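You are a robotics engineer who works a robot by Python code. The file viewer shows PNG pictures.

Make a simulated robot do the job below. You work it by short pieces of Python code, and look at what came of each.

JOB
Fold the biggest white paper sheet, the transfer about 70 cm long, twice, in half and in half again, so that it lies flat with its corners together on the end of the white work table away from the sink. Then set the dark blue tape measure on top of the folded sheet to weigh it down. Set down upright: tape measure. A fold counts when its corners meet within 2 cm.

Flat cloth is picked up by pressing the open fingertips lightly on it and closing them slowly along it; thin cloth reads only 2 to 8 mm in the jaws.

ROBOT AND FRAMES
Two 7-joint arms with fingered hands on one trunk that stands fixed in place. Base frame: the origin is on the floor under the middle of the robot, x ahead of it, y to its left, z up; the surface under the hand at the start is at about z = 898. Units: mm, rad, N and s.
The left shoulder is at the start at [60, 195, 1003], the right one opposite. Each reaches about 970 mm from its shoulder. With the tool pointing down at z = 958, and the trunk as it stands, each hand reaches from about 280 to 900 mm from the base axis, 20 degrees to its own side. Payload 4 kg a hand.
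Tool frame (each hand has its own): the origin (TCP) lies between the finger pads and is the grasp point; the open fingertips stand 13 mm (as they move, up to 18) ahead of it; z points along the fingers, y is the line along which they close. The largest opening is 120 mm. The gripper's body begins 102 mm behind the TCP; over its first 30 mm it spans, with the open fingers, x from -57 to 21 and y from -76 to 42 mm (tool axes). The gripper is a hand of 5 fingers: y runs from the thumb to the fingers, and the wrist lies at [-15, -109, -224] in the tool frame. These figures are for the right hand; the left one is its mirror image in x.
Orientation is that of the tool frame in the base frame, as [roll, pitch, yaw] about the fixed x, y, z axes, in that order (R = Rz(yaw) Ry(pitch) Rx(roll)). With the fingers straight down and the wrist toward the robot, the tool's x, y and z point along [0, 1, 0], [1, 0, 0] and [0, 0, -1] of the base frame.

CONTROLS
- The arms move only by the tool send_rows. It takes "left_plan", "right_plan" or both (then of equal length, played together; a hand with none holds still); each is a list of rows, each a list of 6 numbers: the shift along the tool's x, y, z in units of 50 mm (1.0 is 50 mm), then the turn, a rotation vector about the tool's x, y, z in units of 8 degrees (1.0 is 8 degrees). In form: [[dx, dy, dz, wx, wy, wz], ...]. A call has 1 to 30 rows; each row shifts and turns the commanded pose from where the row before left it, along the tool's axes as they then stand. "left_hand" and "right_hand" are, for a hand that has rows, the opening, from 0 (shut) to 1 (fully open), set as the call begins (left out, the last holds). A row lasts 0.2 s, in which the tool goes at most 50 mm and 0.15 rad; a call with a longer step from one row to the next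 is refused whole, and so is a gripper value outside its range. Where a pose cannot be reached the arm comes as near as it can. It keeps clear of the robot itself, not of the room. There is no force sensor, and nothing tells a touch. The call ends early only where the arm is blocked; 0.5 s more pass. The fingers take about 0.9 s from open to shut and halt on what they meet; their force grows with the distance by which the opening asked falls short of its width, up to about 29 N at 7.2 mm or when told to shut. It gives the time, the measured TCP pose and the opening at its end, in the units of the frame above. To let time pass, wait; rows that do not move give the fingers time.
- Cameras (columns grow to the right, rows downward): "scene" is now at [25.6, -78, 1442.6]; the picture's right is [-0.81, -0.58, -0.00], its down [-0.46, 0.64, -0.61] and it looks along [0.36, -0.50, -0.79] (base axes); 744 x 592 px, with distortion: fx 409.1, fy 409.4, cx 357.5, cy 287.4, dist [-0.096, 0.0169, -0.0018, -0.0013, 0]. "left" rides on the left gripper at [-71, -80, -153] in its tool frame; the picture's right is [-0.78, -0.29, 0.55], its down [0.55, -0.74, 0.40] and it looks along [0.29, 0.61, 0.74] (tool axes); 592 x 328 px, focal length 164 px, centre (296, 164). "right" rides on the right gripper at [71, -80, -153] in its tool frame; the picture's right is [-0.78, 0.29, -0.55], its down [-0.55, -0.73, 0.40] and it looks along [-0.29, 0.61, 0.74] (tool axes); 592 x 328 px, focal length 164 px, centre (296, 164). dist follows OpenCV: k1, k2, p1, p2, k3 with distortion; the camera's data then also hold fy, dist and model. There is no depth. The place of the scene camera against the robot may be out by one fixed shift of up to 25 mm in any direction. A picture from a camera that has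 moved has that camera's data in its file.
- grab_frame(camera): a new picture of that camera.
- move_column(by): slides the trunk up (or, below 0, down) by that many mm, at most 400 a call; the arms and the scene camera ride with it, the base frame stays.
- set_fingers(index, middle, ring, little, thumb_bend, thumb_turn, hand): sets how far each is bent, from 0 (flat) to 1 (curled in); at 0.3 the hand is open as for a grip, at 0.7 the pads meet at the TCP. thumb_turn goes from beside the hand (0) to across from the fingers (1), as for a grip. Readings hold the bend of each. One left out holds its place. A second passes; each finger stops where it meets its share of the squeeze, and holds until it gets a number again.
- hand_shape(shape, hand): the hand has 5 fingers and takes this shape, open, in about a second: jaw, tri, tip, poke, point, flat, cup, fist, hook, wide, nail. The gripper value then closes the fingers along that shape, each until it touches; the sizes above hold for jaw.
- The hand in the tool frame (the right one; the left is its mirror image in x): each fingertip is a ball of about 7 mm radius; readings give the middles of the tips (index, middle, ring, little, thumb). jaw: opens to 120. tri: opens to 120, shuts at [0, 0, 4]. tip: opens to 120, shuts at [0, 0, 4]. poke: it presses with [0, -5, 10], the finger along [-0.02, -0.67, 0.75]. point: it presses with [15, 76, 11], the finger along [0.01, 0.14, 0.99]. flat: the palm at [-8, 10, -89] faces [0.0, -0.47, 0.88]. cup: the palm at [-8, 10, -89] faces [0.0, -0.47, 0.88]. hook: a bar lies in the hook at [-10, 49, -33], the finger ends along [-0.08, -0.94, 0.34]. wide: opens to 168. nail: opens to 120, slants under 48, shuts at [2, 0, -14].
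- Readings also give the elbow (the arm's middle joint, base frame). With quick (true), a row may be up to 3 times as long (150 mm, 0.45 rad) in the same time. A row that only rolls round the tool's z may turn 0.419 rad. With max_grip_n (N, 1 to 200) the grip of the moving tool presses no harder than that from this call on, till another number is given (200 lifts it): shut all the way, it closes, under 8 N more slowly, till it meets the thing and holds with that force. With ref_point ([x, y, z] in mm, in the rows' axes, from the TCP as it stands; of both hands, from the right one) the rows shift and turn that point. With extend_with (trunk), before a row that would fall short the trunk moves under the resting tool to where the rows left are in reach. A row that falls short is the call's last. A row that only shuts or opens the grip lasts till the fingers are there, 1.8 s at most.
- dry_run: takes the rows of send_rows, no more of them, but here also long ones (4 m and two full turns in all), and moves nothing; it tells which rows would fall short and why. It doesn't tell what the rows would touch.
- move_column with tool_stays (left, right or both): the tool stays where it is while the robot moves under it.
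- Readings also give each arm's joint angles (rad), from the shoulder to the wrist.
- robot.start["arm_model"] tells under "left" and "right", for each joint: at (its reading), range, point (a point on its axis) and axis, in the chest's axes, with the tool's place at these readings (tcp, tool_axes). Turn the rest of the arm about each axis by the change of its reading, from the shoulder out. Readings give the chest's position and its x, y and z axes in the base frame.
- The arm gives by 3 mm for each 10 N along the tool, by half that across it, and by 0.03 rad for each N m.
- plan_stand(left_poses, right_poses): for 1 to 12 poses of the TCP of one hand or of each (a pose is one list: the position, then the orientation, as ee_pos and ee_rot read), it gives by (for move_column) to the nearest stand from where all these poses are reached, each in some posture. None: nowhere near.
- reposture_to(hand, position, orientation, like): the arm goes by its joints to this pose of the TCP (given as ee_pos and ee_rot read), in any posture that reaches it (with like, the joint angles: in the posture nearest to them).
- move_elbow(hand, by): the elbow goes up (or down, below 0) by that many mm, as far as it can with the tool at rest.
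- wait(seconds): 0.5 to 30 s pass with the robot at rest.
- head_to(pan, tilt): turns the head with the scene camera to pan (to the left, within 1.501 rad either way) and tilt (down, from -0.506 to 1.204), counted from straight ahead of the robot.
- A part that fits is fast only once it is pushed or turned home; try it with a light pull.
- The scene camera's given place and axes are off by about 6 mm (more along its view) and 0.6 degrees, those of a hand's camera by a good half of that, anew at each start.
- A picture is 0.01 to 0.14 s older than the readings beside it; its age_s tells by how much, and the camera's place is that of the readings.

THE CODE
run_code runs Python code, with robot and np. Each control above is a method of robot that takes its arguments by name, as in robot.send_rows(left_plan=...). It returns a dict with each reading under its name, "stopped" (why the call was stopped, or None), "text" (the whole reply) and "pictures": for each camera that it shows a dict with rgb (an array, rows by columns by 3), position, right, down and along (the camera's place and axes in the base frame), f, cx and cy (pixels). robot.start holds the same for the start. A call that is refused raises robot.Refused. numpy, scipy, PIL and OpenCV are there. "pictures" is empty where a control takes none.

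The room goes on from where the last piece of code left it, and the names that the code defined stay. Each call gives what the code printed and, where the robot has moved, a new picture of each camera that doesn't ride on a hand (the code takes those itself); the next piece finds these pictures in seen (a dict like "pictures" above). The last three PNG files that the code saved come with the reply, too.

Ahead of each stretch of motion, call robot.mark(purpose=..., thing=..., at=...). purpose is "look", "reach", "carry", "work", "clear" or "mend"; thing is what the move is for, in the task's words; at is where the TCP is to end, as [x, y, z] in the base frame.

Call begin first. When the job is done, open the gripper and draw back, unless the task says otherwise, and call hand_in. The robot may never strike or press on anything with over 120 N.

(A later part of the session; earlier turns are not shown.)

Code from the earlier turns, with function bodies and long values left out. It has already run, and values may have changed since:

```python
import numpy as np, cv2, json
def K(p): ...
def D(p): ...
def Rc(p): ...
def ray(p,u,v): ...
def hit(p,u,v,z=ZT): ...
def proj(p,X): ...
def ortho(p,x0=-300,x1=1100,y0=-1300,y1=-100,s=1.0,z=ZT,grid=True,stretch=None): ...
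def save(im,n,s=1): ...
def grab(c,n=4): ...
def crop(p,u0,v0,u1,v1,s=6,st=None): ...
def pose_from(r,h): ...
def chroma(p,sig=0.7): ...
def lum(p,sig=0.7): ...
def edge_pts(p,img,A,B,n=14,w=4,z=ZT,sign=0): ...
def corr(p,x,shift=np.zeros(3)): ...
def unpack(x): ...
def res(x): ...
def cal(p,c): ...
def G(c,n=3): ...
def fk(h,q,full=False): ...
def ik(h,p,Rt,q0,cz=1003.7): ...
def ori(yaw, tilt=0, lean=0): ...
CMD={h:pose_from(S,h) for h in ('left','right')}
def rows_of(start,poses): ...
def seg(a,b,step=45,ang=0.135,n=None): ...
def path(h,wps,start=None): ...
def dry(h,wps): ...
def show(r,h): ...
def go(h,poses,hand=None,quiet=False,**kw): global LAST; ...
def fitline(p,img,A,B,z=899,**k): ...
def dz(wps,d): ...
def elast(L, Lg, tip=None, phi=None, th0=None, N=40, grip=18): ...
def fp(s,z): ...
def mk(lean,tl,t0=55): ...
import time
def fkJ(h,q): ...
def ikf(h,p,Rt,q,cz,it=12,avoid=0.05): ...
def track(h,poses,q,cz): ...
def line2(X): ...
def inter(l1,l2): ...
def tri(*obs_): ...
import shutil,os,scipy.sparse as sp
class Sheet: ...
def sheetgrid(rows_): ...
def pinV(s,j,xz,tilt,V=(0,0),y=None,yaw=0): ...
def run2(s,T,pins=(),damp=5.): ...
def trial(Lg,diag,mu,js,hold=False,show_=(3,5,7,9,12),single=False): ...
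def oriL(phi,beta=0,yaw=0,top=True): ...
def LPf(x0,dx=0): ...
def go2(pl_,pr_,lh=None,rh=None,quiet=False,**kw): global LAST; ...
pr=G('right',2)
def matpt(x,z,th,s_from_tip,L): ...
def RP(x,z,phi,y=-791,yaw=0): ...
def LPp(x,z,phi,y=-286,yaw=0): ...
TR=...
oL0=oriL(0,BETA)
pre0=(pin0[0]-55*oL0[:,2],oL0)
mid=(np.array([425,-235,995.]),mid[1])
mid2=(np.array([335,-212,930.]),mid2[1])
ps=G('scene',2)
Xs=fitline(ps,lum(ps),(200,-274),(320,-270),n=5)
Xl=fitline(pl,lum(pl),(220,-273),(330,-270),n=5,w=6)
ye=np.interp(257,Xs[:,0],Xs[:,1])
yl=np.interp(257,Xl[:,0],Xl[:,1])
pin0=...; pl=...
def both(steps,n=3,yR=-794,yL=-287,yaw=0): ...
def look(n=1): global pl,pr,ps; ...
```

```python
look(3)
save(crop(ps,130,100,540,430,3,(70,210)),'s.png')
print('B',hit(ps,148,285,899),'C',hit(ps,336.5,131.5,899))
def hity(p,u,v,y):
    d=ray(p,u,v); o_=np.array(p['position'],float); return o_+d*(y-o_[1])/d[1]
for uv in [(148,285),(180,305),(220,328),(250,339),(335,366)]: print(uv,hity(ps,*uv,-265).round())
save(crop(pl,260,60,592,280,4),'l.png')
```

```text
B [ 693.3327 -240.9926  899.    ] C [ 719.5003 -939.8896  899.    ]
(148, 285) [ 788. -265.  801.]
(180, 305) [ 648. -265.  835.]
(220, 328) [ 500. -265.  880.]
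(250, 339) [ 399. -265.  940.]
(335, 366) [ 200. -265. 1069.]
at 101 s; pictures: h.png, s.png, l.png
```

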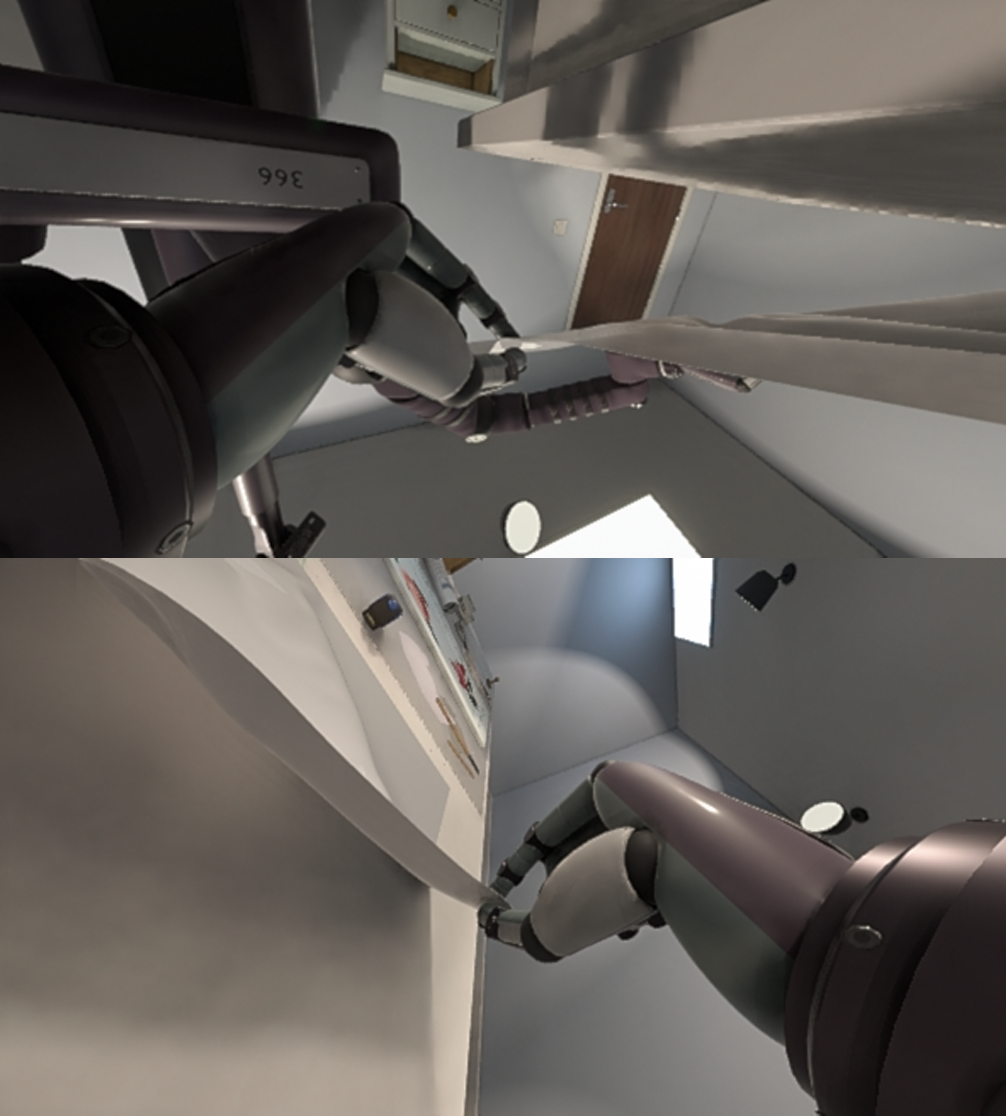

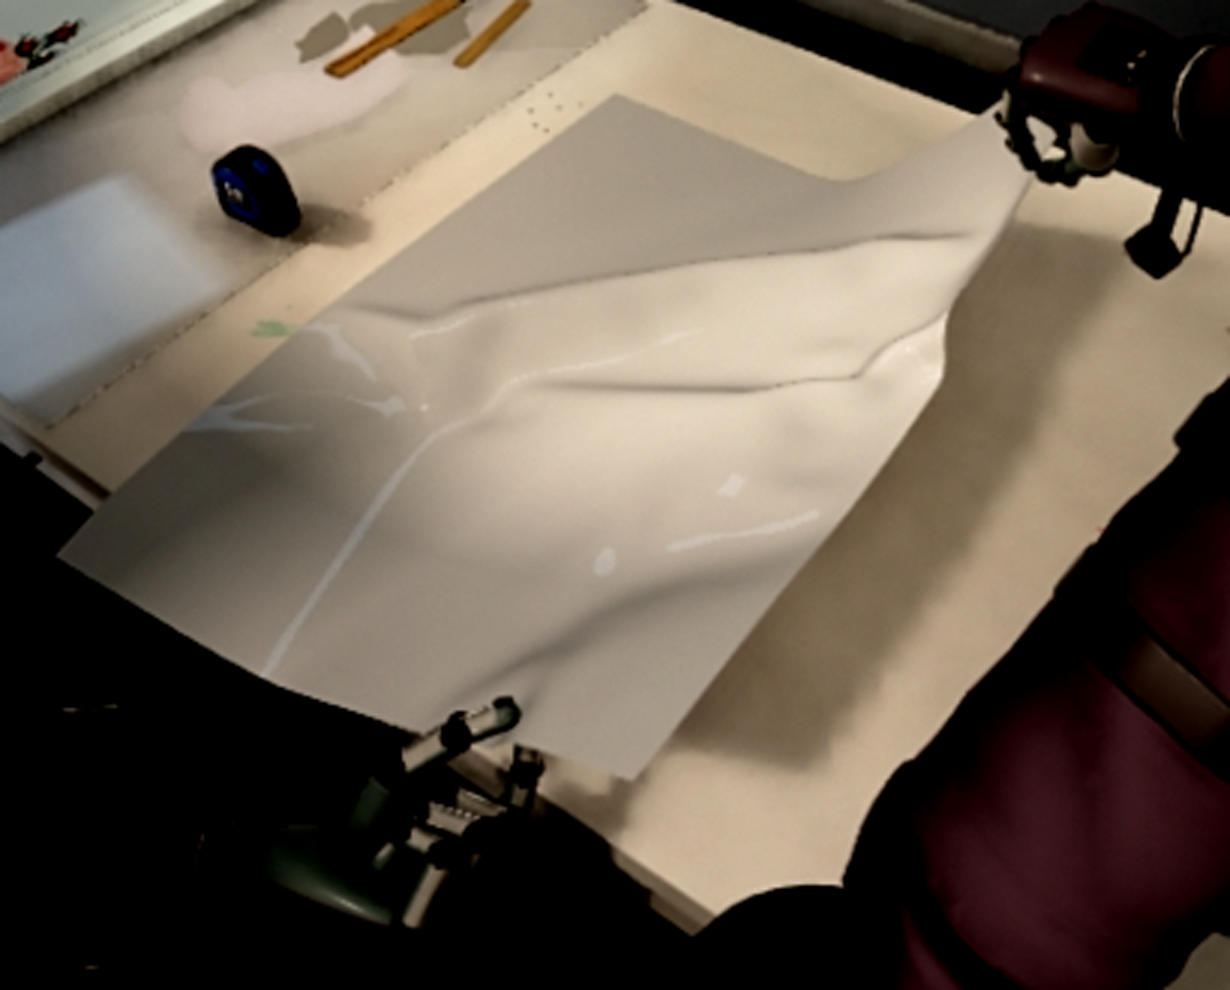

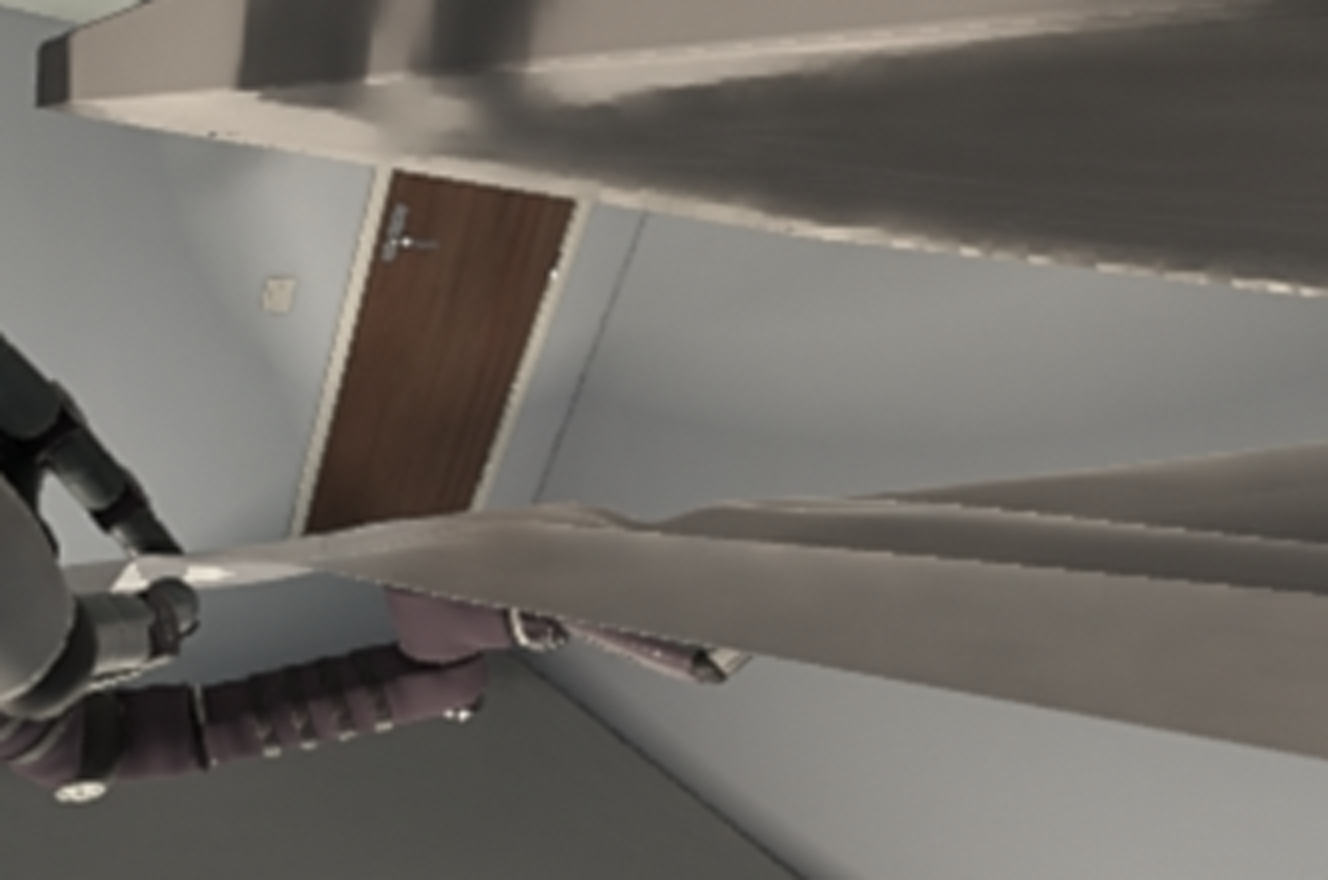

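```python
r=go2(seg(CMD['left'],CMD['left'],n=2),seg(CMD['right'],(CMD['right'][0]+[0,-7,0],CMD['right'][1]),n=2))
look(1)
save(crop(ps,130,100,540,430,3,(70,210)),'s.png')
```

```text
left t 101.6 pos [282.2, -283.7, 1019.6] cmd [ 282.2 -283.5 1018.5] rot err [-0.01 -0.3   0.44] w 0.0 stopped None
  bend [0.71, 1.0, 1.0, 1.0, 0.69, 1.0] q [-0.454, 1.293, 0.115, 1.574, 1.178, 1.527, 1.372] elbow [371.6, 66.0, 1263.1] chest z 1152.1
  tips [[(278.8), (-289.1), (1021.7)], [(301.8), (-223.0), (989.5)], [(300.3), (-206.3), (996.0)], [(297.9), (-194.3), (1003.0)], [(291.4), (-287.1), (1027.9)]]
right t 101.6 pos [246.8, -797.9, 1102.0] cmd [ 247.7 -798.8 1102.7] rot err [0.13 0.11 0.1 ] w 0.3 stopped None
  bend [0.7, 1.0, 1.0, 1.0, 0.7, 1.0] q [-0.592, -0.325, -1.798, 1.6, 0.874, 0.613, -2.203] elbow [-20.1, -399.9, 1431.6] chest z 1152.1
  tips [[(251.7), (-800.1), (1098.3)], [(221.4), (-770.6), (1161.7)], [(215.0), (-779.7), (1175.8)], [(210.4), (-789.0), (1186.8)], [(237.8), (-800.5), (1094.9)]]
at 102 s; pictures: scene, h.png, s.png
```

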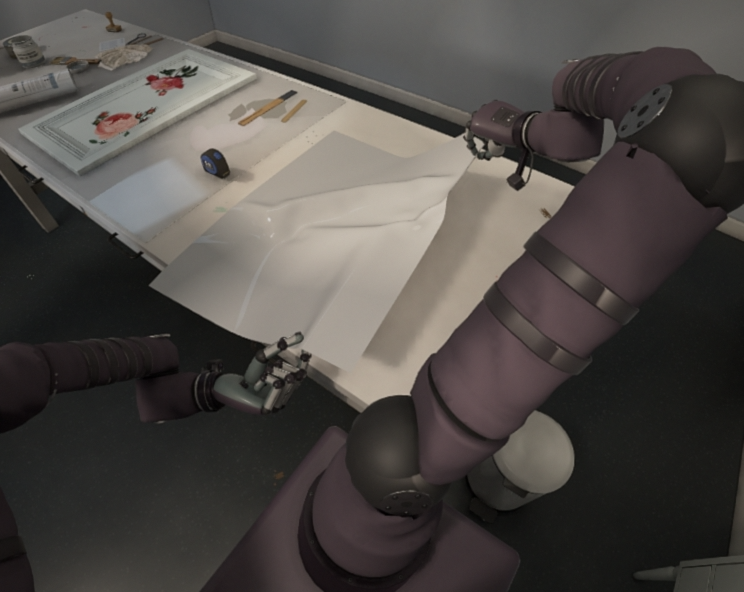

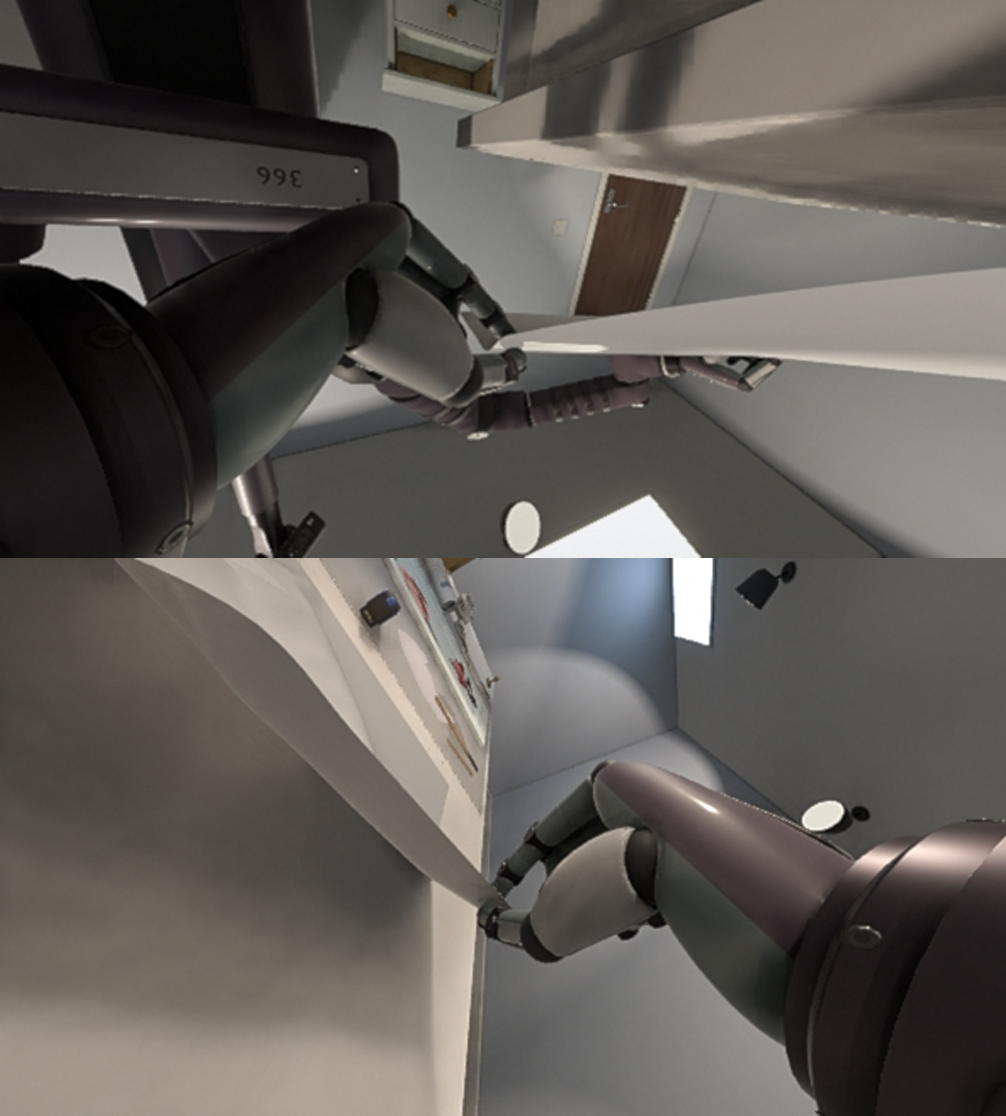

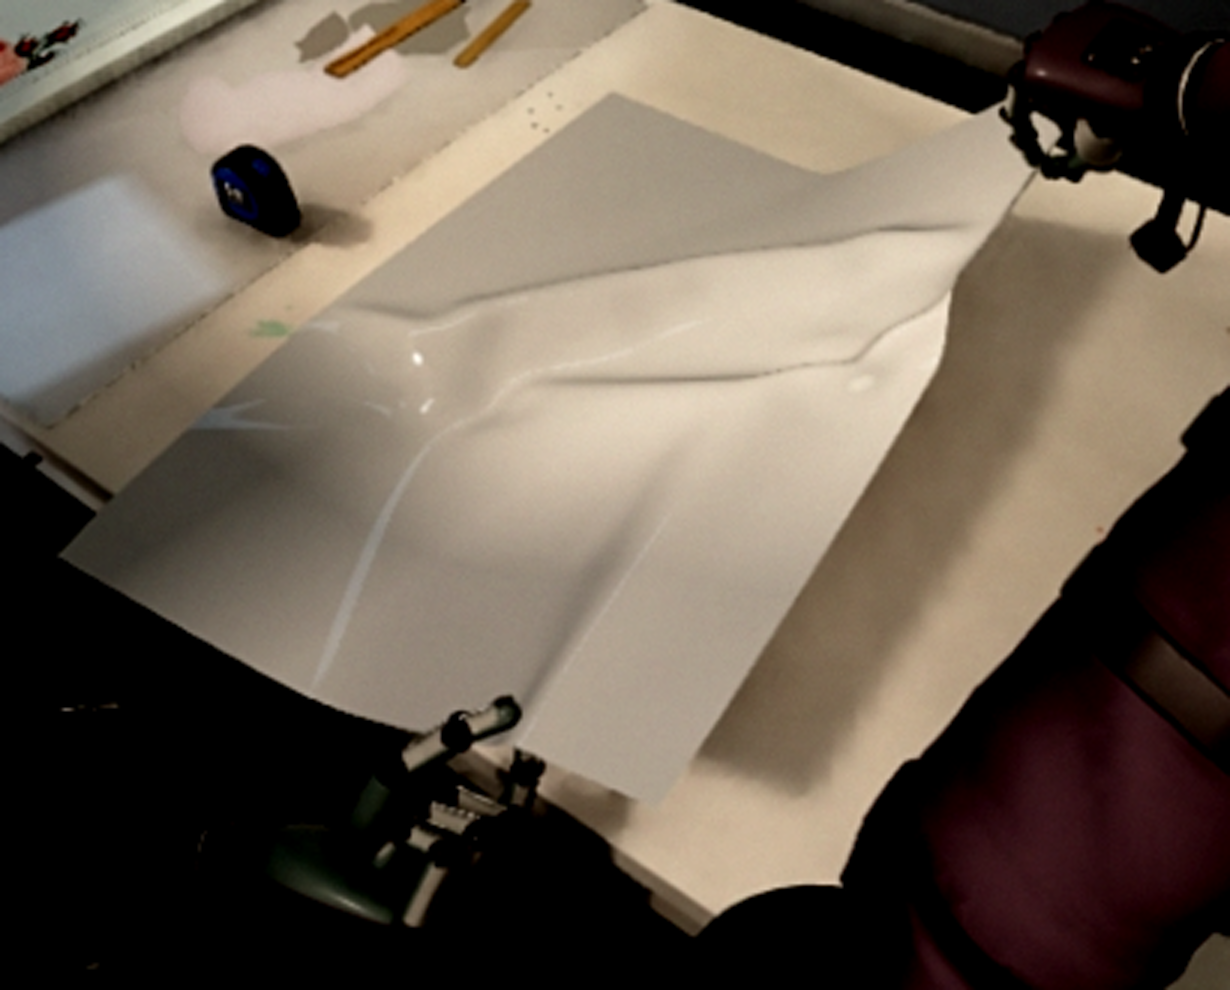

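```python
r=go2(*both(TR[4:6],3,yR=-801))
look(1)
save(crop(ps,130,20,560,430,2.5,(70,210)),'s.png')
```

```text
left t 104.1 pos [289.1, -283.8, 1139.0] cmd [ 290.6 -283.5 1136.3] rot err [ 0.12 -0.23  0.16] w 0.0 stopped None
  bend [0.71, 1.0, 1.0, 1.0, 0.69, 1.0] q [-0.414, 1.089, 0.222, 1.707, 1.314, 1.587, 1.62] elbow [357.0, 107.1, 1323.8] chest z 1152.1
  tips [[(286.3), (-289.2), (1141.9)], [(301.3), (-223.2), (1105.1)], [(301.4), (-206.4), (1111.8)], [(300.7), (-194.4), (1119.2)], [(299.9), (-287.2), (1144.9)]]
right t 104.1 pos [273.8, -799.1, 1224.9] cmd [ 272.3 -798.8 1224.8] rot err [-0.1   0.16  0.03] w 0.3 stopped None
  bend [0.7, 1.0, 1.0, 1.0, 0.7, 1.0] q [-0.539, -0.021, -1.785, 1.382, 0.726, 0.824, -1.798] elbow [63.7, -353.1, 1471.2] chest z 1152.1
  tips [[(278.1), (-801.3), (1220.5)], [(257.8), (-771.9), (1287.8)], [(253.6), (-781.0), (1302.7)], [(250.9), (-790.3), (1314.3)], [(263.8), (-801.7), (1219.3)]]
at 104 s; pictures: scene, h.png, s.png
```

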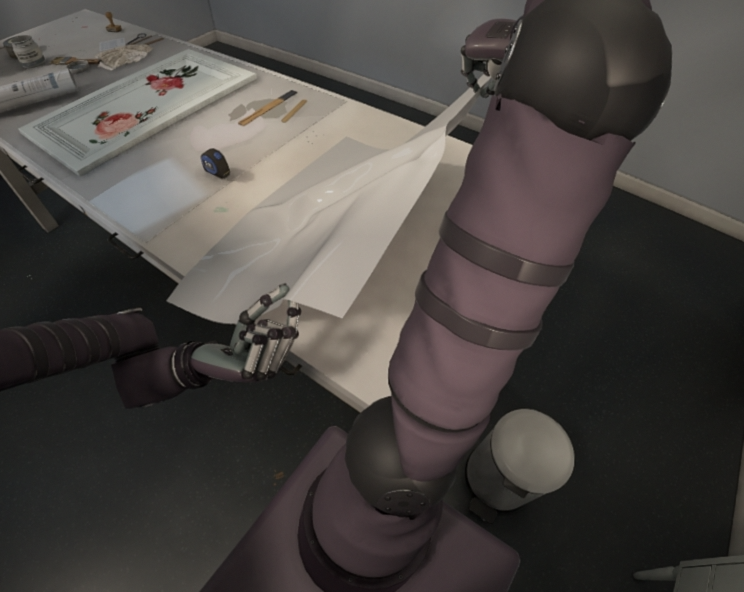

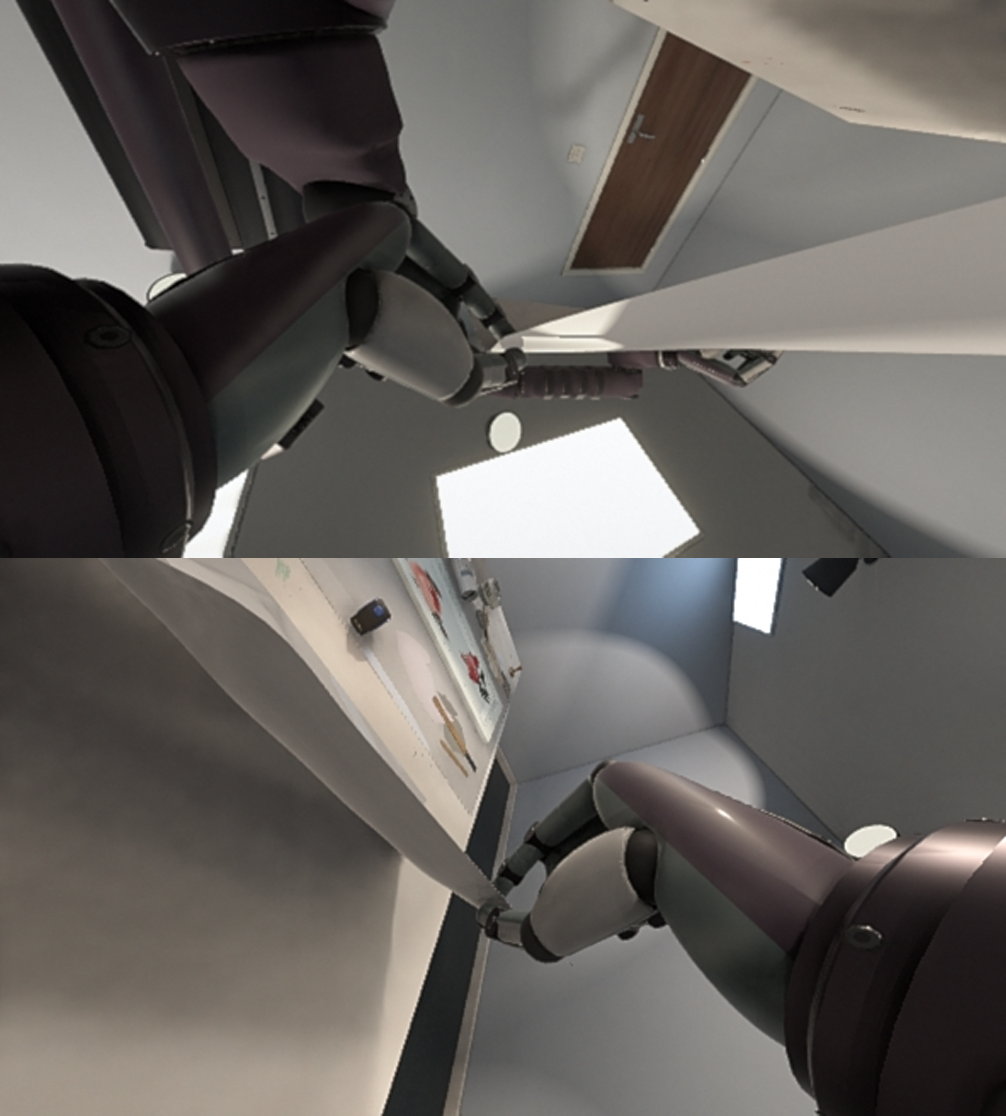

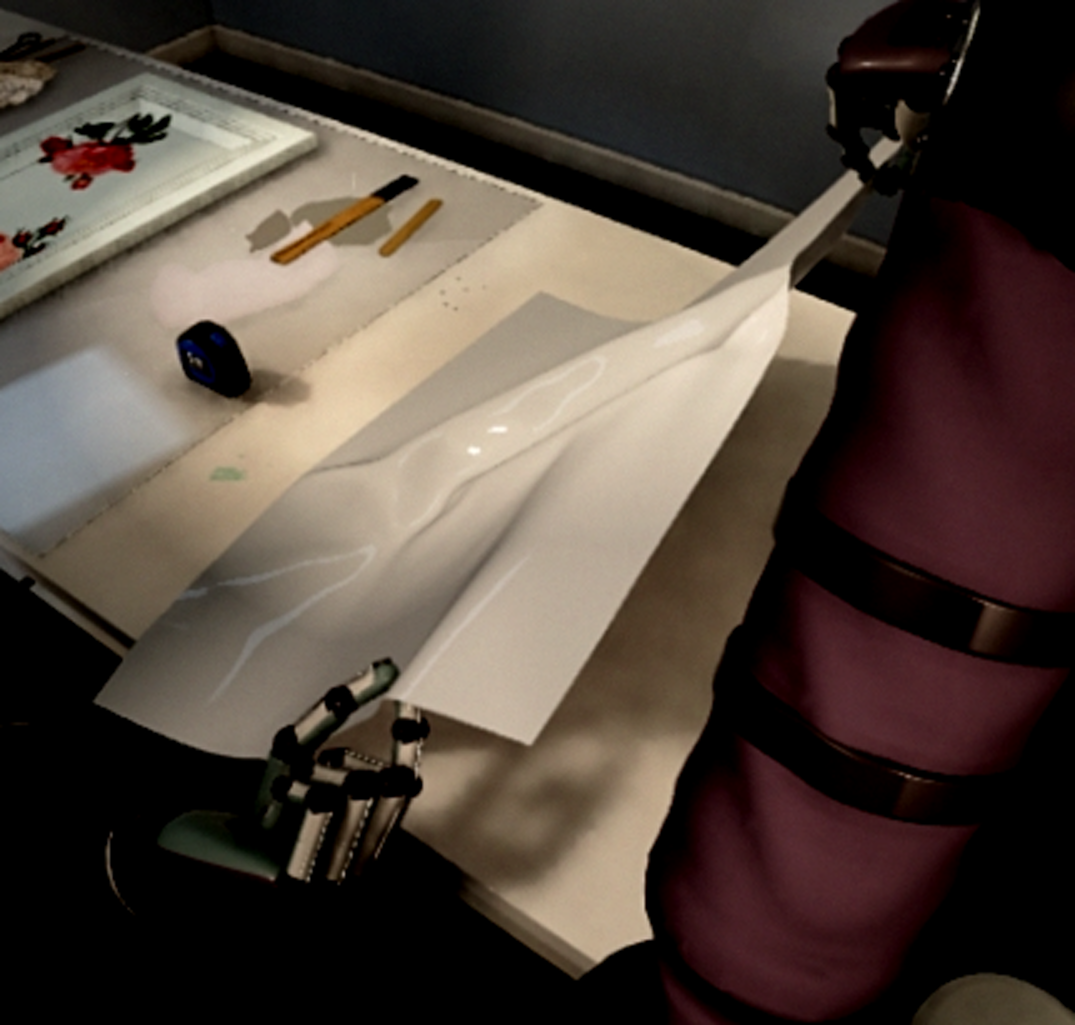

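```python
class Paper(Sheet):
    def __init__(s,A,ang,Lg=62,ty=25,ks=0.42,**k):
        Sheet.__init__(s,A,ang,Lg,**k); ed={}; s.k=ks/s.dt**2
        for t in s.T:
            for i in range(3): ed.setdefault(tuple(sorted((t[i],t[(i+1)%3]))),[]).append(t[(i+2)%3])
        s.Hh=np.array([(o_[0],o_[1],a,b) for (a,b),o_ in ed.items() if len(o_)==2]); n=len(s.x); m=len(s.Hh)
        ar=563*701/len(s.T); s.kb=9810*Lg**3/(563*701/n)*np.sum((s.uv[s.Hh[:,2]]-s.uv[s.Hh[:,3]])**2,1)/(2*ar)
        s.t0=np.zeros(m); s.ty=np.radians(ty); s.Sc=sp.csr_matrix((np.ones(4*m),(s.Hh.T.ravel(),np.arange(4*m))),(n,4*m)); s.tp=np.zeros(m); s.fb=0
    def bend(s,x):
        x1,x2,x3,x4=x[s.Hh[:,0]],x[s.Hh[:,1]],x[s.Hh[:,2]],x[s.Hh[:,3]]; E=x4-x3; le=np.sqrt((E*E).sum(1))[:,None]; e=E/le
        cr=lambda a,b:np.stack([a[:,1]*b[:,2]-a[:,2]*b[:,1],a[:,2]*b[:,0]-a[:,0]*b[:,2],a[:,0]*b[:,1]-a[:,1]*b[:,0]],1); dt_=lambda a,b:(a*b).sum(1)[:,None]
        N1=cr(x1-x3,x1-x4); N2=cr(x2-x4,x2-x3); th=-np.arctan2(dt_(cr(N1,N2),e),dt_(N1,N2))[:,0]
        th=s.tp+(th-s.tp+np.pi)%(2*np.pi)-np.pi; s.t0=np.clip(s.t0,th-s.ty,th+s.ty); M=-(s.kb*(th-s.t0+1.0*(th-s.tp)))[:,None]; s.tp=th
        N1=N1/dt_(N1,N1)*M; N2=N2/dt_(N2,N2)*M
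        return s.Sc@np.vstack([le*N1,le*N2,dt_(x1-x4,e)*N1+dt_(x2-x4,e)*N2,-dt_(x1-x3,e)*N1-dt_(x2-x3,e)*N2])
    def run(s,T,pins=(),damp=6.):
        n=int(T/s.dt); dt=s.dt; ids=[p[0] for p in pins]; p0=s.x[ids].copy(); p1=np.array([p[1] for p in pins]).reshape(-1,3); pv=(p1-p0)/T; x,v=s.x,s.v
        for it in range(n):
            if it%3==0: s.fb=s.bend(x+dt*v)
            d=s.Dm@(x+0.15*dt*v); l=np.sqrt((d*d).sum(1)); f=s.fb-(s.DT@(d*(s.k*(1-s.l0/l))[:,None]))
            f[:,2]-=9810; v+=dt*f; v*=1-damp*dt
            jn=(-v[:,2]-np.maximum(x[:,2],-0.01)/dt).clip(0); v[:,2]+=jn
            vt=np.sqrt(v[:,0]**2+v[:,1]**2)+1e-9; v[:,:2]*=np.maximum(0,1-s.mu*jn/vt)[:,None]
            if ids: v[ids]=pv
            x+=dt*v
s=Paper((0,-305),0); s.x[:,2]+=np.sin(s.uv[:,0]/100)*5; f=s.bend(s.x); s.tp=s.tp; f=s.bend(s.x); print('restoring',(f[:,2]*s.x[:,2]).sum())
```

```text
restoring -70751.78410657364
at 104 s; pictures: none, as the robot has not moved
```

```python
import copy
def replay(Lg,ty,diag,mu,ks,V=(12,28)):
    s=Paper((-14,-269),1.35,Lg,ty,ks,diag=diag,mu=mu); ims=[]; pin=lambda xz,t:pinV(s,8,xz,t,V,-619)
    for xz,tl_ in [((12,6),55),((21,45),52),((44,95),37),((84,150),22)]: s.run(0.3,pin(xz,tl_))
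    s.run(0.2,pin((84,150),22)); ims.append(s.draw(sc=0.75)); print(Lg,ty,diag,mu,ks,s.corners().tolist())
    hold=[(i,s.x[i].copy()) for i in (s.idx(520,240),s.idx(480,130))]
    for xz,tl_ in [((126,185),6),((186,205),-12)]: s.run(0.35,pin(xz,tl_)+hold)
    ims.append(s.draw(sc=0.75))
    for xz,tl_ in [((130,200),10),((84,150),35)]: s.run(0.3,pin(xz,tl_)+hold)
    for xz,tl_ in [((42,85),45),((12,8),55)]: s.run(0.3,pin(xz,tl_))
    s.run(0.5); ims.append(s.draw(sc=0.75)); print('   resid h',s.x[:,2].max().round())
    s.x[:,:2]+=[165,-269]-s.x[0,:2]
    iR,iL=s.idx(0,526),s.idx(87,0); yR=s.x[iR,1]; yL=s.x[iL,1]
    for k,(a,b) in enumerate(TR[:6]):
        f=np.radians(a[2]); pR=np.array([a[0]-18*np.cos(f),yR,a[1]+18*np.sin(f)]); f=np.radians(b[2]); pL=np.array([b[0]-15*np.cos(f),yL,b[1]+15*np.sin(f)])
        s.run(0.3,[(iR,pR),(iL,pL)])
        if k in (3,5): ims.append(s.draw(sc=0.75))
    return s,ims
t0=time.time(); RS=[replay(*a) for a in ((70,20,0,0.25,0.42),(70,20,2,0.25,0.42),(60,30,1,0.25,0.42),(85,15,2,0.25,0.42))]
save(sheetgrid([a[1] for a in RS]),'sim.png'); print(time.time()-t0)
```

```text
70 20 0 0.25 0.42 [[17.0, -299.0, 41.0], [570.0, -298.0, 0.0], [533.0, -996.0, 0.0], [-21.0, -897.0, 1.0]]
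   resid h 39.0
70 20 2 0.25 0.42 [[17.0, -323.0, 20.0], [567.0, -297.0, 0.0], [519.0, -997.0, 0.0], [4.0, -960.0, 136.0]]
   resid h 10.0
60 30 1 0.25 0.42 [[16.0, -329.0, 0.0], [571.0, -282.0, 0.0], [534.0, -983.0, 0.0], [-8.0, -950.0, 95.0]]
   resid h 11.0
85 15 2 0.25 0.42 [[39.0, -273.0, 123.0], [569.0, -296.0, 0.0], [524.0, -996.0, 0.0], [3.0, -960.0, 133.0]]
   resid h 6.0
25.727116584777832
at 104 s; pictures: sim.png
```

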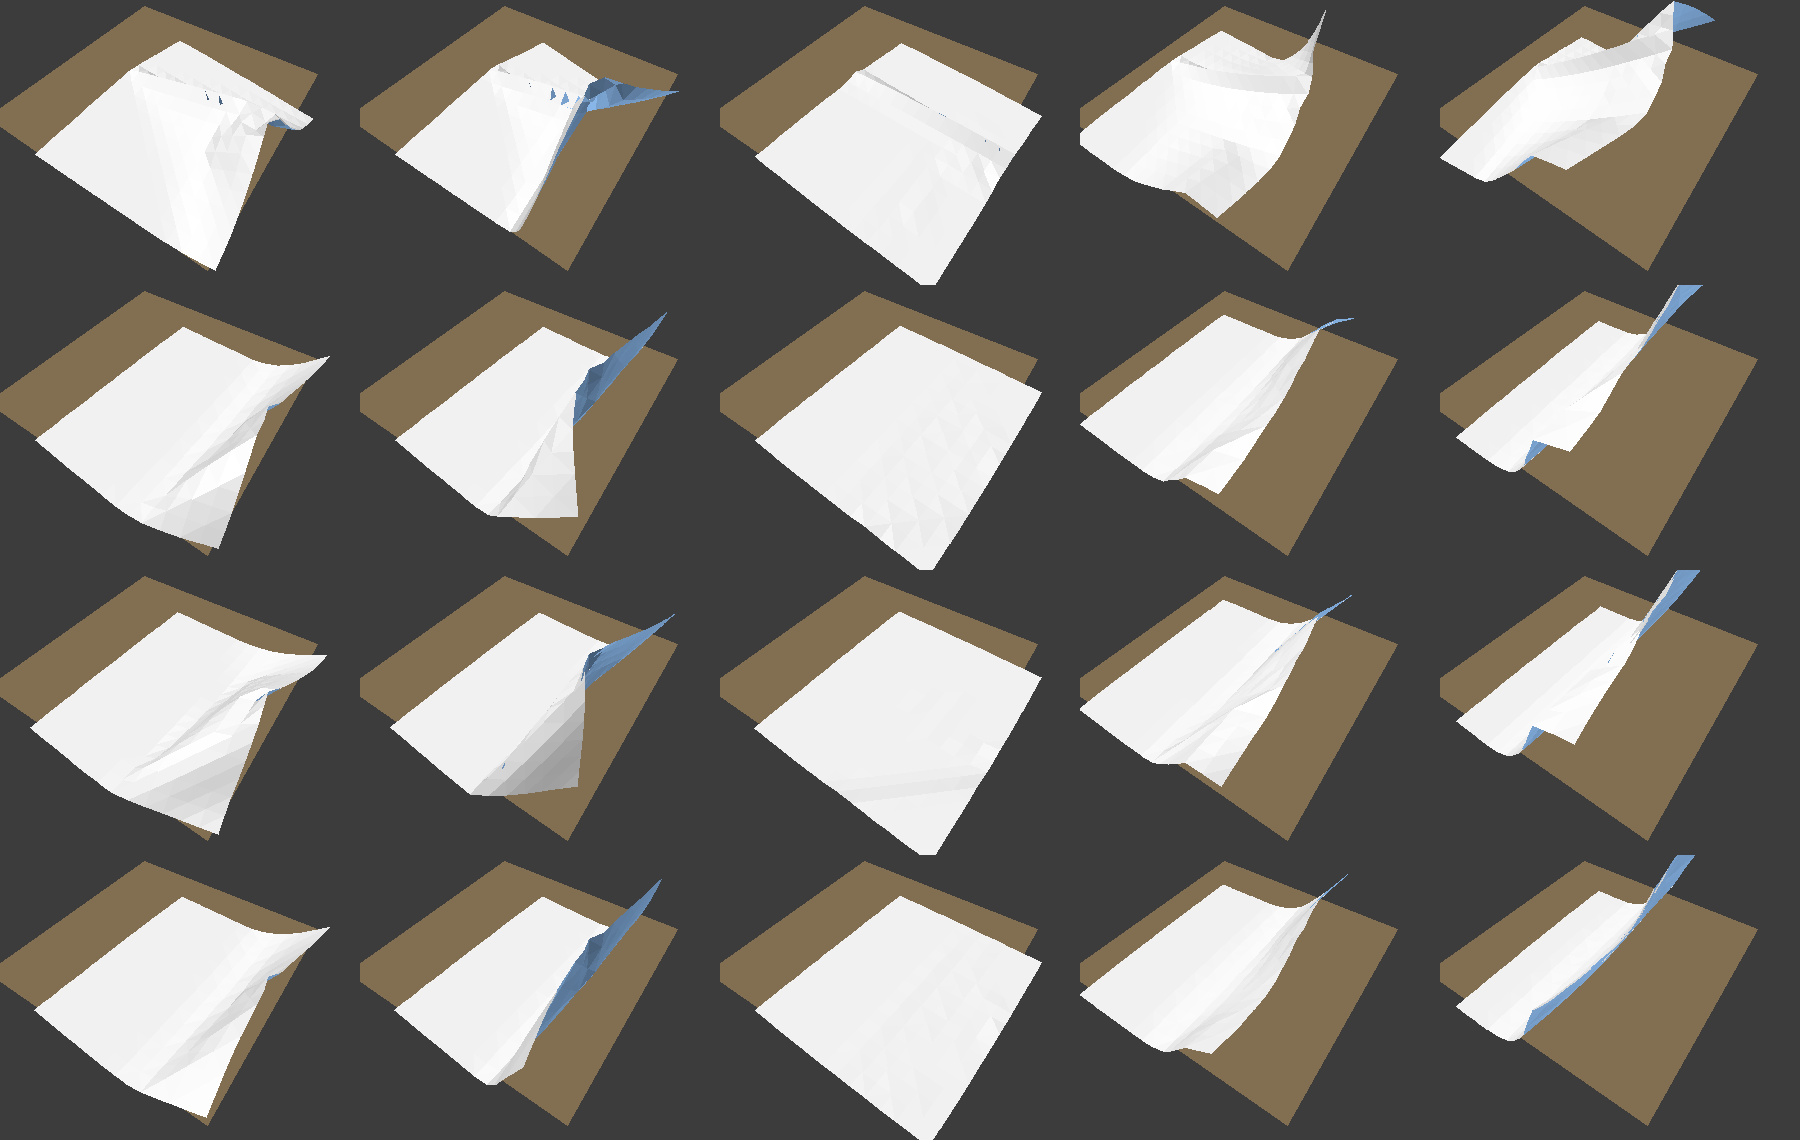

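```python
def mild(Lg,ty,diag,mu,amp=22):
    s=Paper((165,-269),0,Lg,ty,diag=diag,mu=mu); e=s.uv[s.Hh[:,2]],s.uv[s.Hh[:,3]]
    s.x[:,2]=1.0*np.exp(-((s.uv[:,1]-350)/40)**2); s.bend(s.x); sg=np.sign(s.tp); s.x[:,2]=0; s.tp[:]=0
    on=(abs(e[0][:,1]-350.5)<1)&(abs(e[1][:,1]-350.5)<1)
    s.t0[on]=sg[on]*np.radians(amp)*np.clip(1.5-e[0][on,0]/300,0,1)
    s.run(0.8); print('mild h',s.x[:,2].max().round()); iR,iL=s.idx(0,526),s.idx(87,0); yR=s.x[iR,1]; yL=s.x[iL,1]
    for k,(a,b) in enumerate(TR[:6]):
        f=np.radians(a[2]); pR=np.array([a[0]-18*np.cos(f),yR,a[1]+18*np.sin(f)]); f=np.radians(b[2]); pL=np.array([b[0]-15*np.cos(f),yL,b[1]+15*np.sin(f)])
        s.run(0.3,[(iR,pR),(iL,pL)])
    return s
M=[RS[0][0],mild(65,30,0,0.25,35),mild(65,30,2,0.25,35)]
def two(s,x,z,phi,T=0.35,extra=[]):
    iR,iL=s.idx(0,526),s.idx(87,0); f=np.radians(phi); s.run(T,[(iR,np.array([x,s.x[iR,1],z])),(iL,np.array([x+87*np.cos(f),s.x[iL,1],z-87*np.sin(f)]))]+extra)
t0=time.time(); rows_=[]
for m in M:
    s=copy.deepcopy(m); ims=[s.draw(sc=0.65)]
    for k,a in enumerate([(300,420,80),(350,470,85),(400,480,90),(440,440,100),(450,380,105),(470,310,115),(510,220,135),(560,120,160),(590,40,175)]):
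        two(s,*a)
        if k in (2,4,5,6,8): ims.append(s.draw(sc=0.65))
    print(s.corners().tolist()); rows_.append(ims)
save(sheetgrid(rows_),'sim.png'); print(time.time()-t0)
```

```text
mild h 6.0
mild h 6.0
[[583.0, -264.0, -0.0], [626.0, -216.0, 0.0], [748.0, -892.0, 0.0], [585.0, -665.0, 0.0]]
[[590.0, -269.0, 23.0], [537.0, -272.0, 0.0], [521.0, -973.0, 0.0], [589.0, -963.0, 0.0]]
[[588.0, -268.0, 17.0], [533.0, -270.0, 0.0], [517.0, -970.0, 0.0], [589.0, -964.0, 0.0]]
10.825680494308472
at 104 s; pictures: sim.png
```

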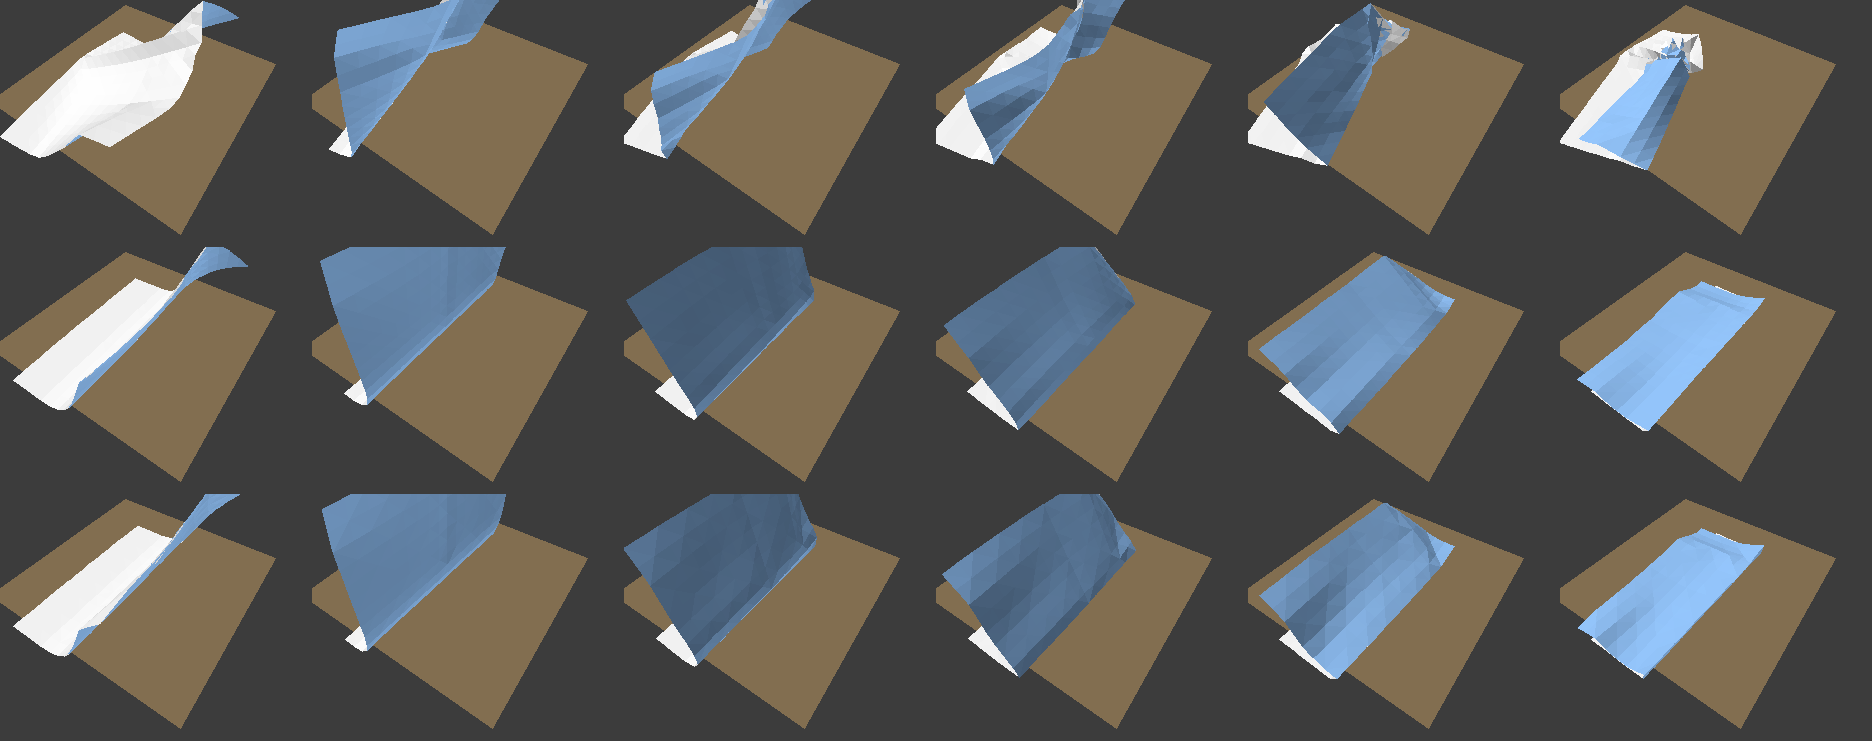

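```python
t0=time.time(); rows_=[]
for m in M:
  for v0 in (350,):
    s=copy.deepcopy(m); iR=s.idx(0,526); yR=s.x[iR,1]
    two(s,240,215,65); s.run(0.5,[(iR,np.array([200,yR,190.]))]); s.run(0.3,[(iR,np.array([190,yR,190.]))]); ims=[s.draw(sc=0.65)]
    iP=s.idx(303,v0); p=s.x[iP].copy(); tgt=np.array([420,p[1],0.])
    s.run(0.5,[(iR,np.array([190,yR,185.])),(iP,tgt)]); ims.append(s.draw(sc=0.65))
    for k,(x_,z_) in enumerate([(260,250),(340,285),(420,290),(500,260),(600,170),(670,40)]):
        s.run(0.4,[(iR,np.array([x_,yR,z_]))]+([(iP,tgt)] if k<4 else []))
        if k in (0,2,3,5): ims.append(s.draw(sc=0.65))
    print(s.corners().tolist()); rows_.append(ims)
save(sheetgrid(rows_),'sim.png'); print(time.time()-t0)
```

```text
[[551.0, -246.0, 0.0], [601.0, -238.0, 0.0], [752.0, -922.0, -0.0], [657.0, -896.0, 139.0]]
[[553.0, -286.0, 0.0], [599.0, -266.0, 0.0], [770.0, -946.0, 0.0], [708.0, -958.0, -0.0]]
[[538.0, -290.0, 0.0], [570.0, -254.0, 0.0], [800.0, -916.0, 0.0], [712.0, -958.0, 0.0]]
15.184008359909058
at 104 s; pictures: sim.png
```

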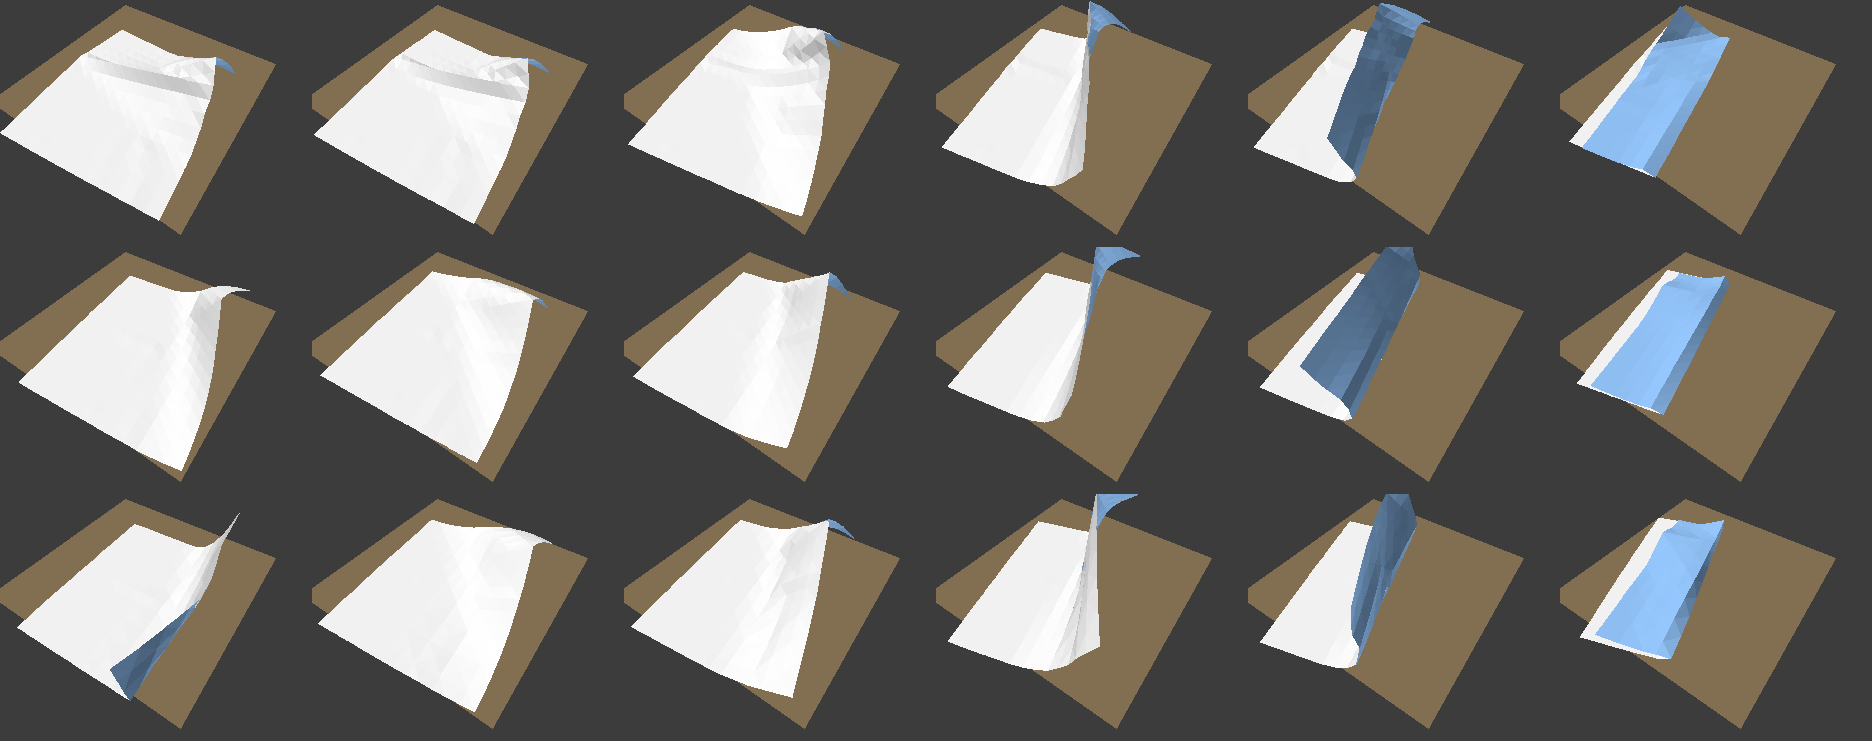

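```python
robot.mark(purpose="mend",thing="white paper sheet",at=[182,-797,978])
DN=[((240,262,68),(286,190,70)),((208,200,55),(279,142,60)),((192,120,48),(270,80,44)),((187,72,42),(264,36,26))]
PL,PR=both(DN,3,yR=-799)
d=robot.dry_run(left_plan=rows_of(CMD['left'],PL),right_plan=rows_of(CMD['right'],PR)); print(d['text'].split('\n')[0])
if 'every' in d['text']:
    r=go2(PL,PR)
    pL,oL=CMD['left']
    r=go('left',[CMD['left']]*2+seg(CMD['left'],(pL-62*oL[:,2]+[0,0,12],oL),n=3),hand=0.3)
    look(1); save(ortho(ps,50,850,-1050,-200,1,z=899,stretch=(100,200)),'o.png')
```

```text
every row is in reach
left t 107.8 pos [266.7, -281.4, 934.7] cmd [ 266.5 -283.5  933.8] rot err [-0.05  0.08  0.26] w 0.0 stopped None
  bend [0.7, 1.0, 1.0, 1.0, 0.69, 1.0] q [-0.586, 1.227, 0.014, 1.642, 1.052, 1.129, 0.958] elbow [348.2, 44.6, 1294.9] chest z 1151.3
  tips [[(262.7), (-286.7), (934.2)], [(301.3), (-221.0), (923.5)], [(296.2), (-204.2), (927.6)], [(290.0), (-192.1), (931.6)], [(269.9), (-284.8), (946.6)]]
right t 107.8 pos [182.7, -796.0, 974.3] cmd [ 184.1 -796.8  973.6] rot err [0.27 0.26 0.02] w 0.3 stopped None
  bend [0.7, 1.0, 1.0, 1.0, 0.7, 1.0] q [-0.646, -0.942, -1.97, 1.529, 1.086, 0.901, -2.717] elbow [-153.6, -452.4, 1264.9] chest z 1151.3
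  tips [[(187.9), (-798.0), (971.2)], [(131.6), (-768.9), (1014.4)], [(119.2), (-778.1), (1023.6)], [(109.9), (-787.3), (1031.0)], [(178.2), (-798.4), (964.9)]]
left t 109.9 pos [299.2, -232.9, 929.2] cmd [ 300.8 -234.6  929.1] rot err [0.02 0.15 0.12] w 36.7 stopped None
  bend [0.58, 0.93, 0.95, 0.96, 0.58, 1.0] q [-0.506, 1.203, -0.037, 1.646, 0.979, 1.203, 0.935] elbow [357.5, 70.7, 1294.8] chest z 1151.3
  tips [[(286.7), (-235.9), (907.0)], [(329.0), (-184.0), (924.1)], [(322.3), (-167.2), (929.2)], [(317.8), (-151.7), (932.9)], [(309.1), (-237.1), (953.9)]]
at 110 s; pictures: scene, h.png, o.png
```

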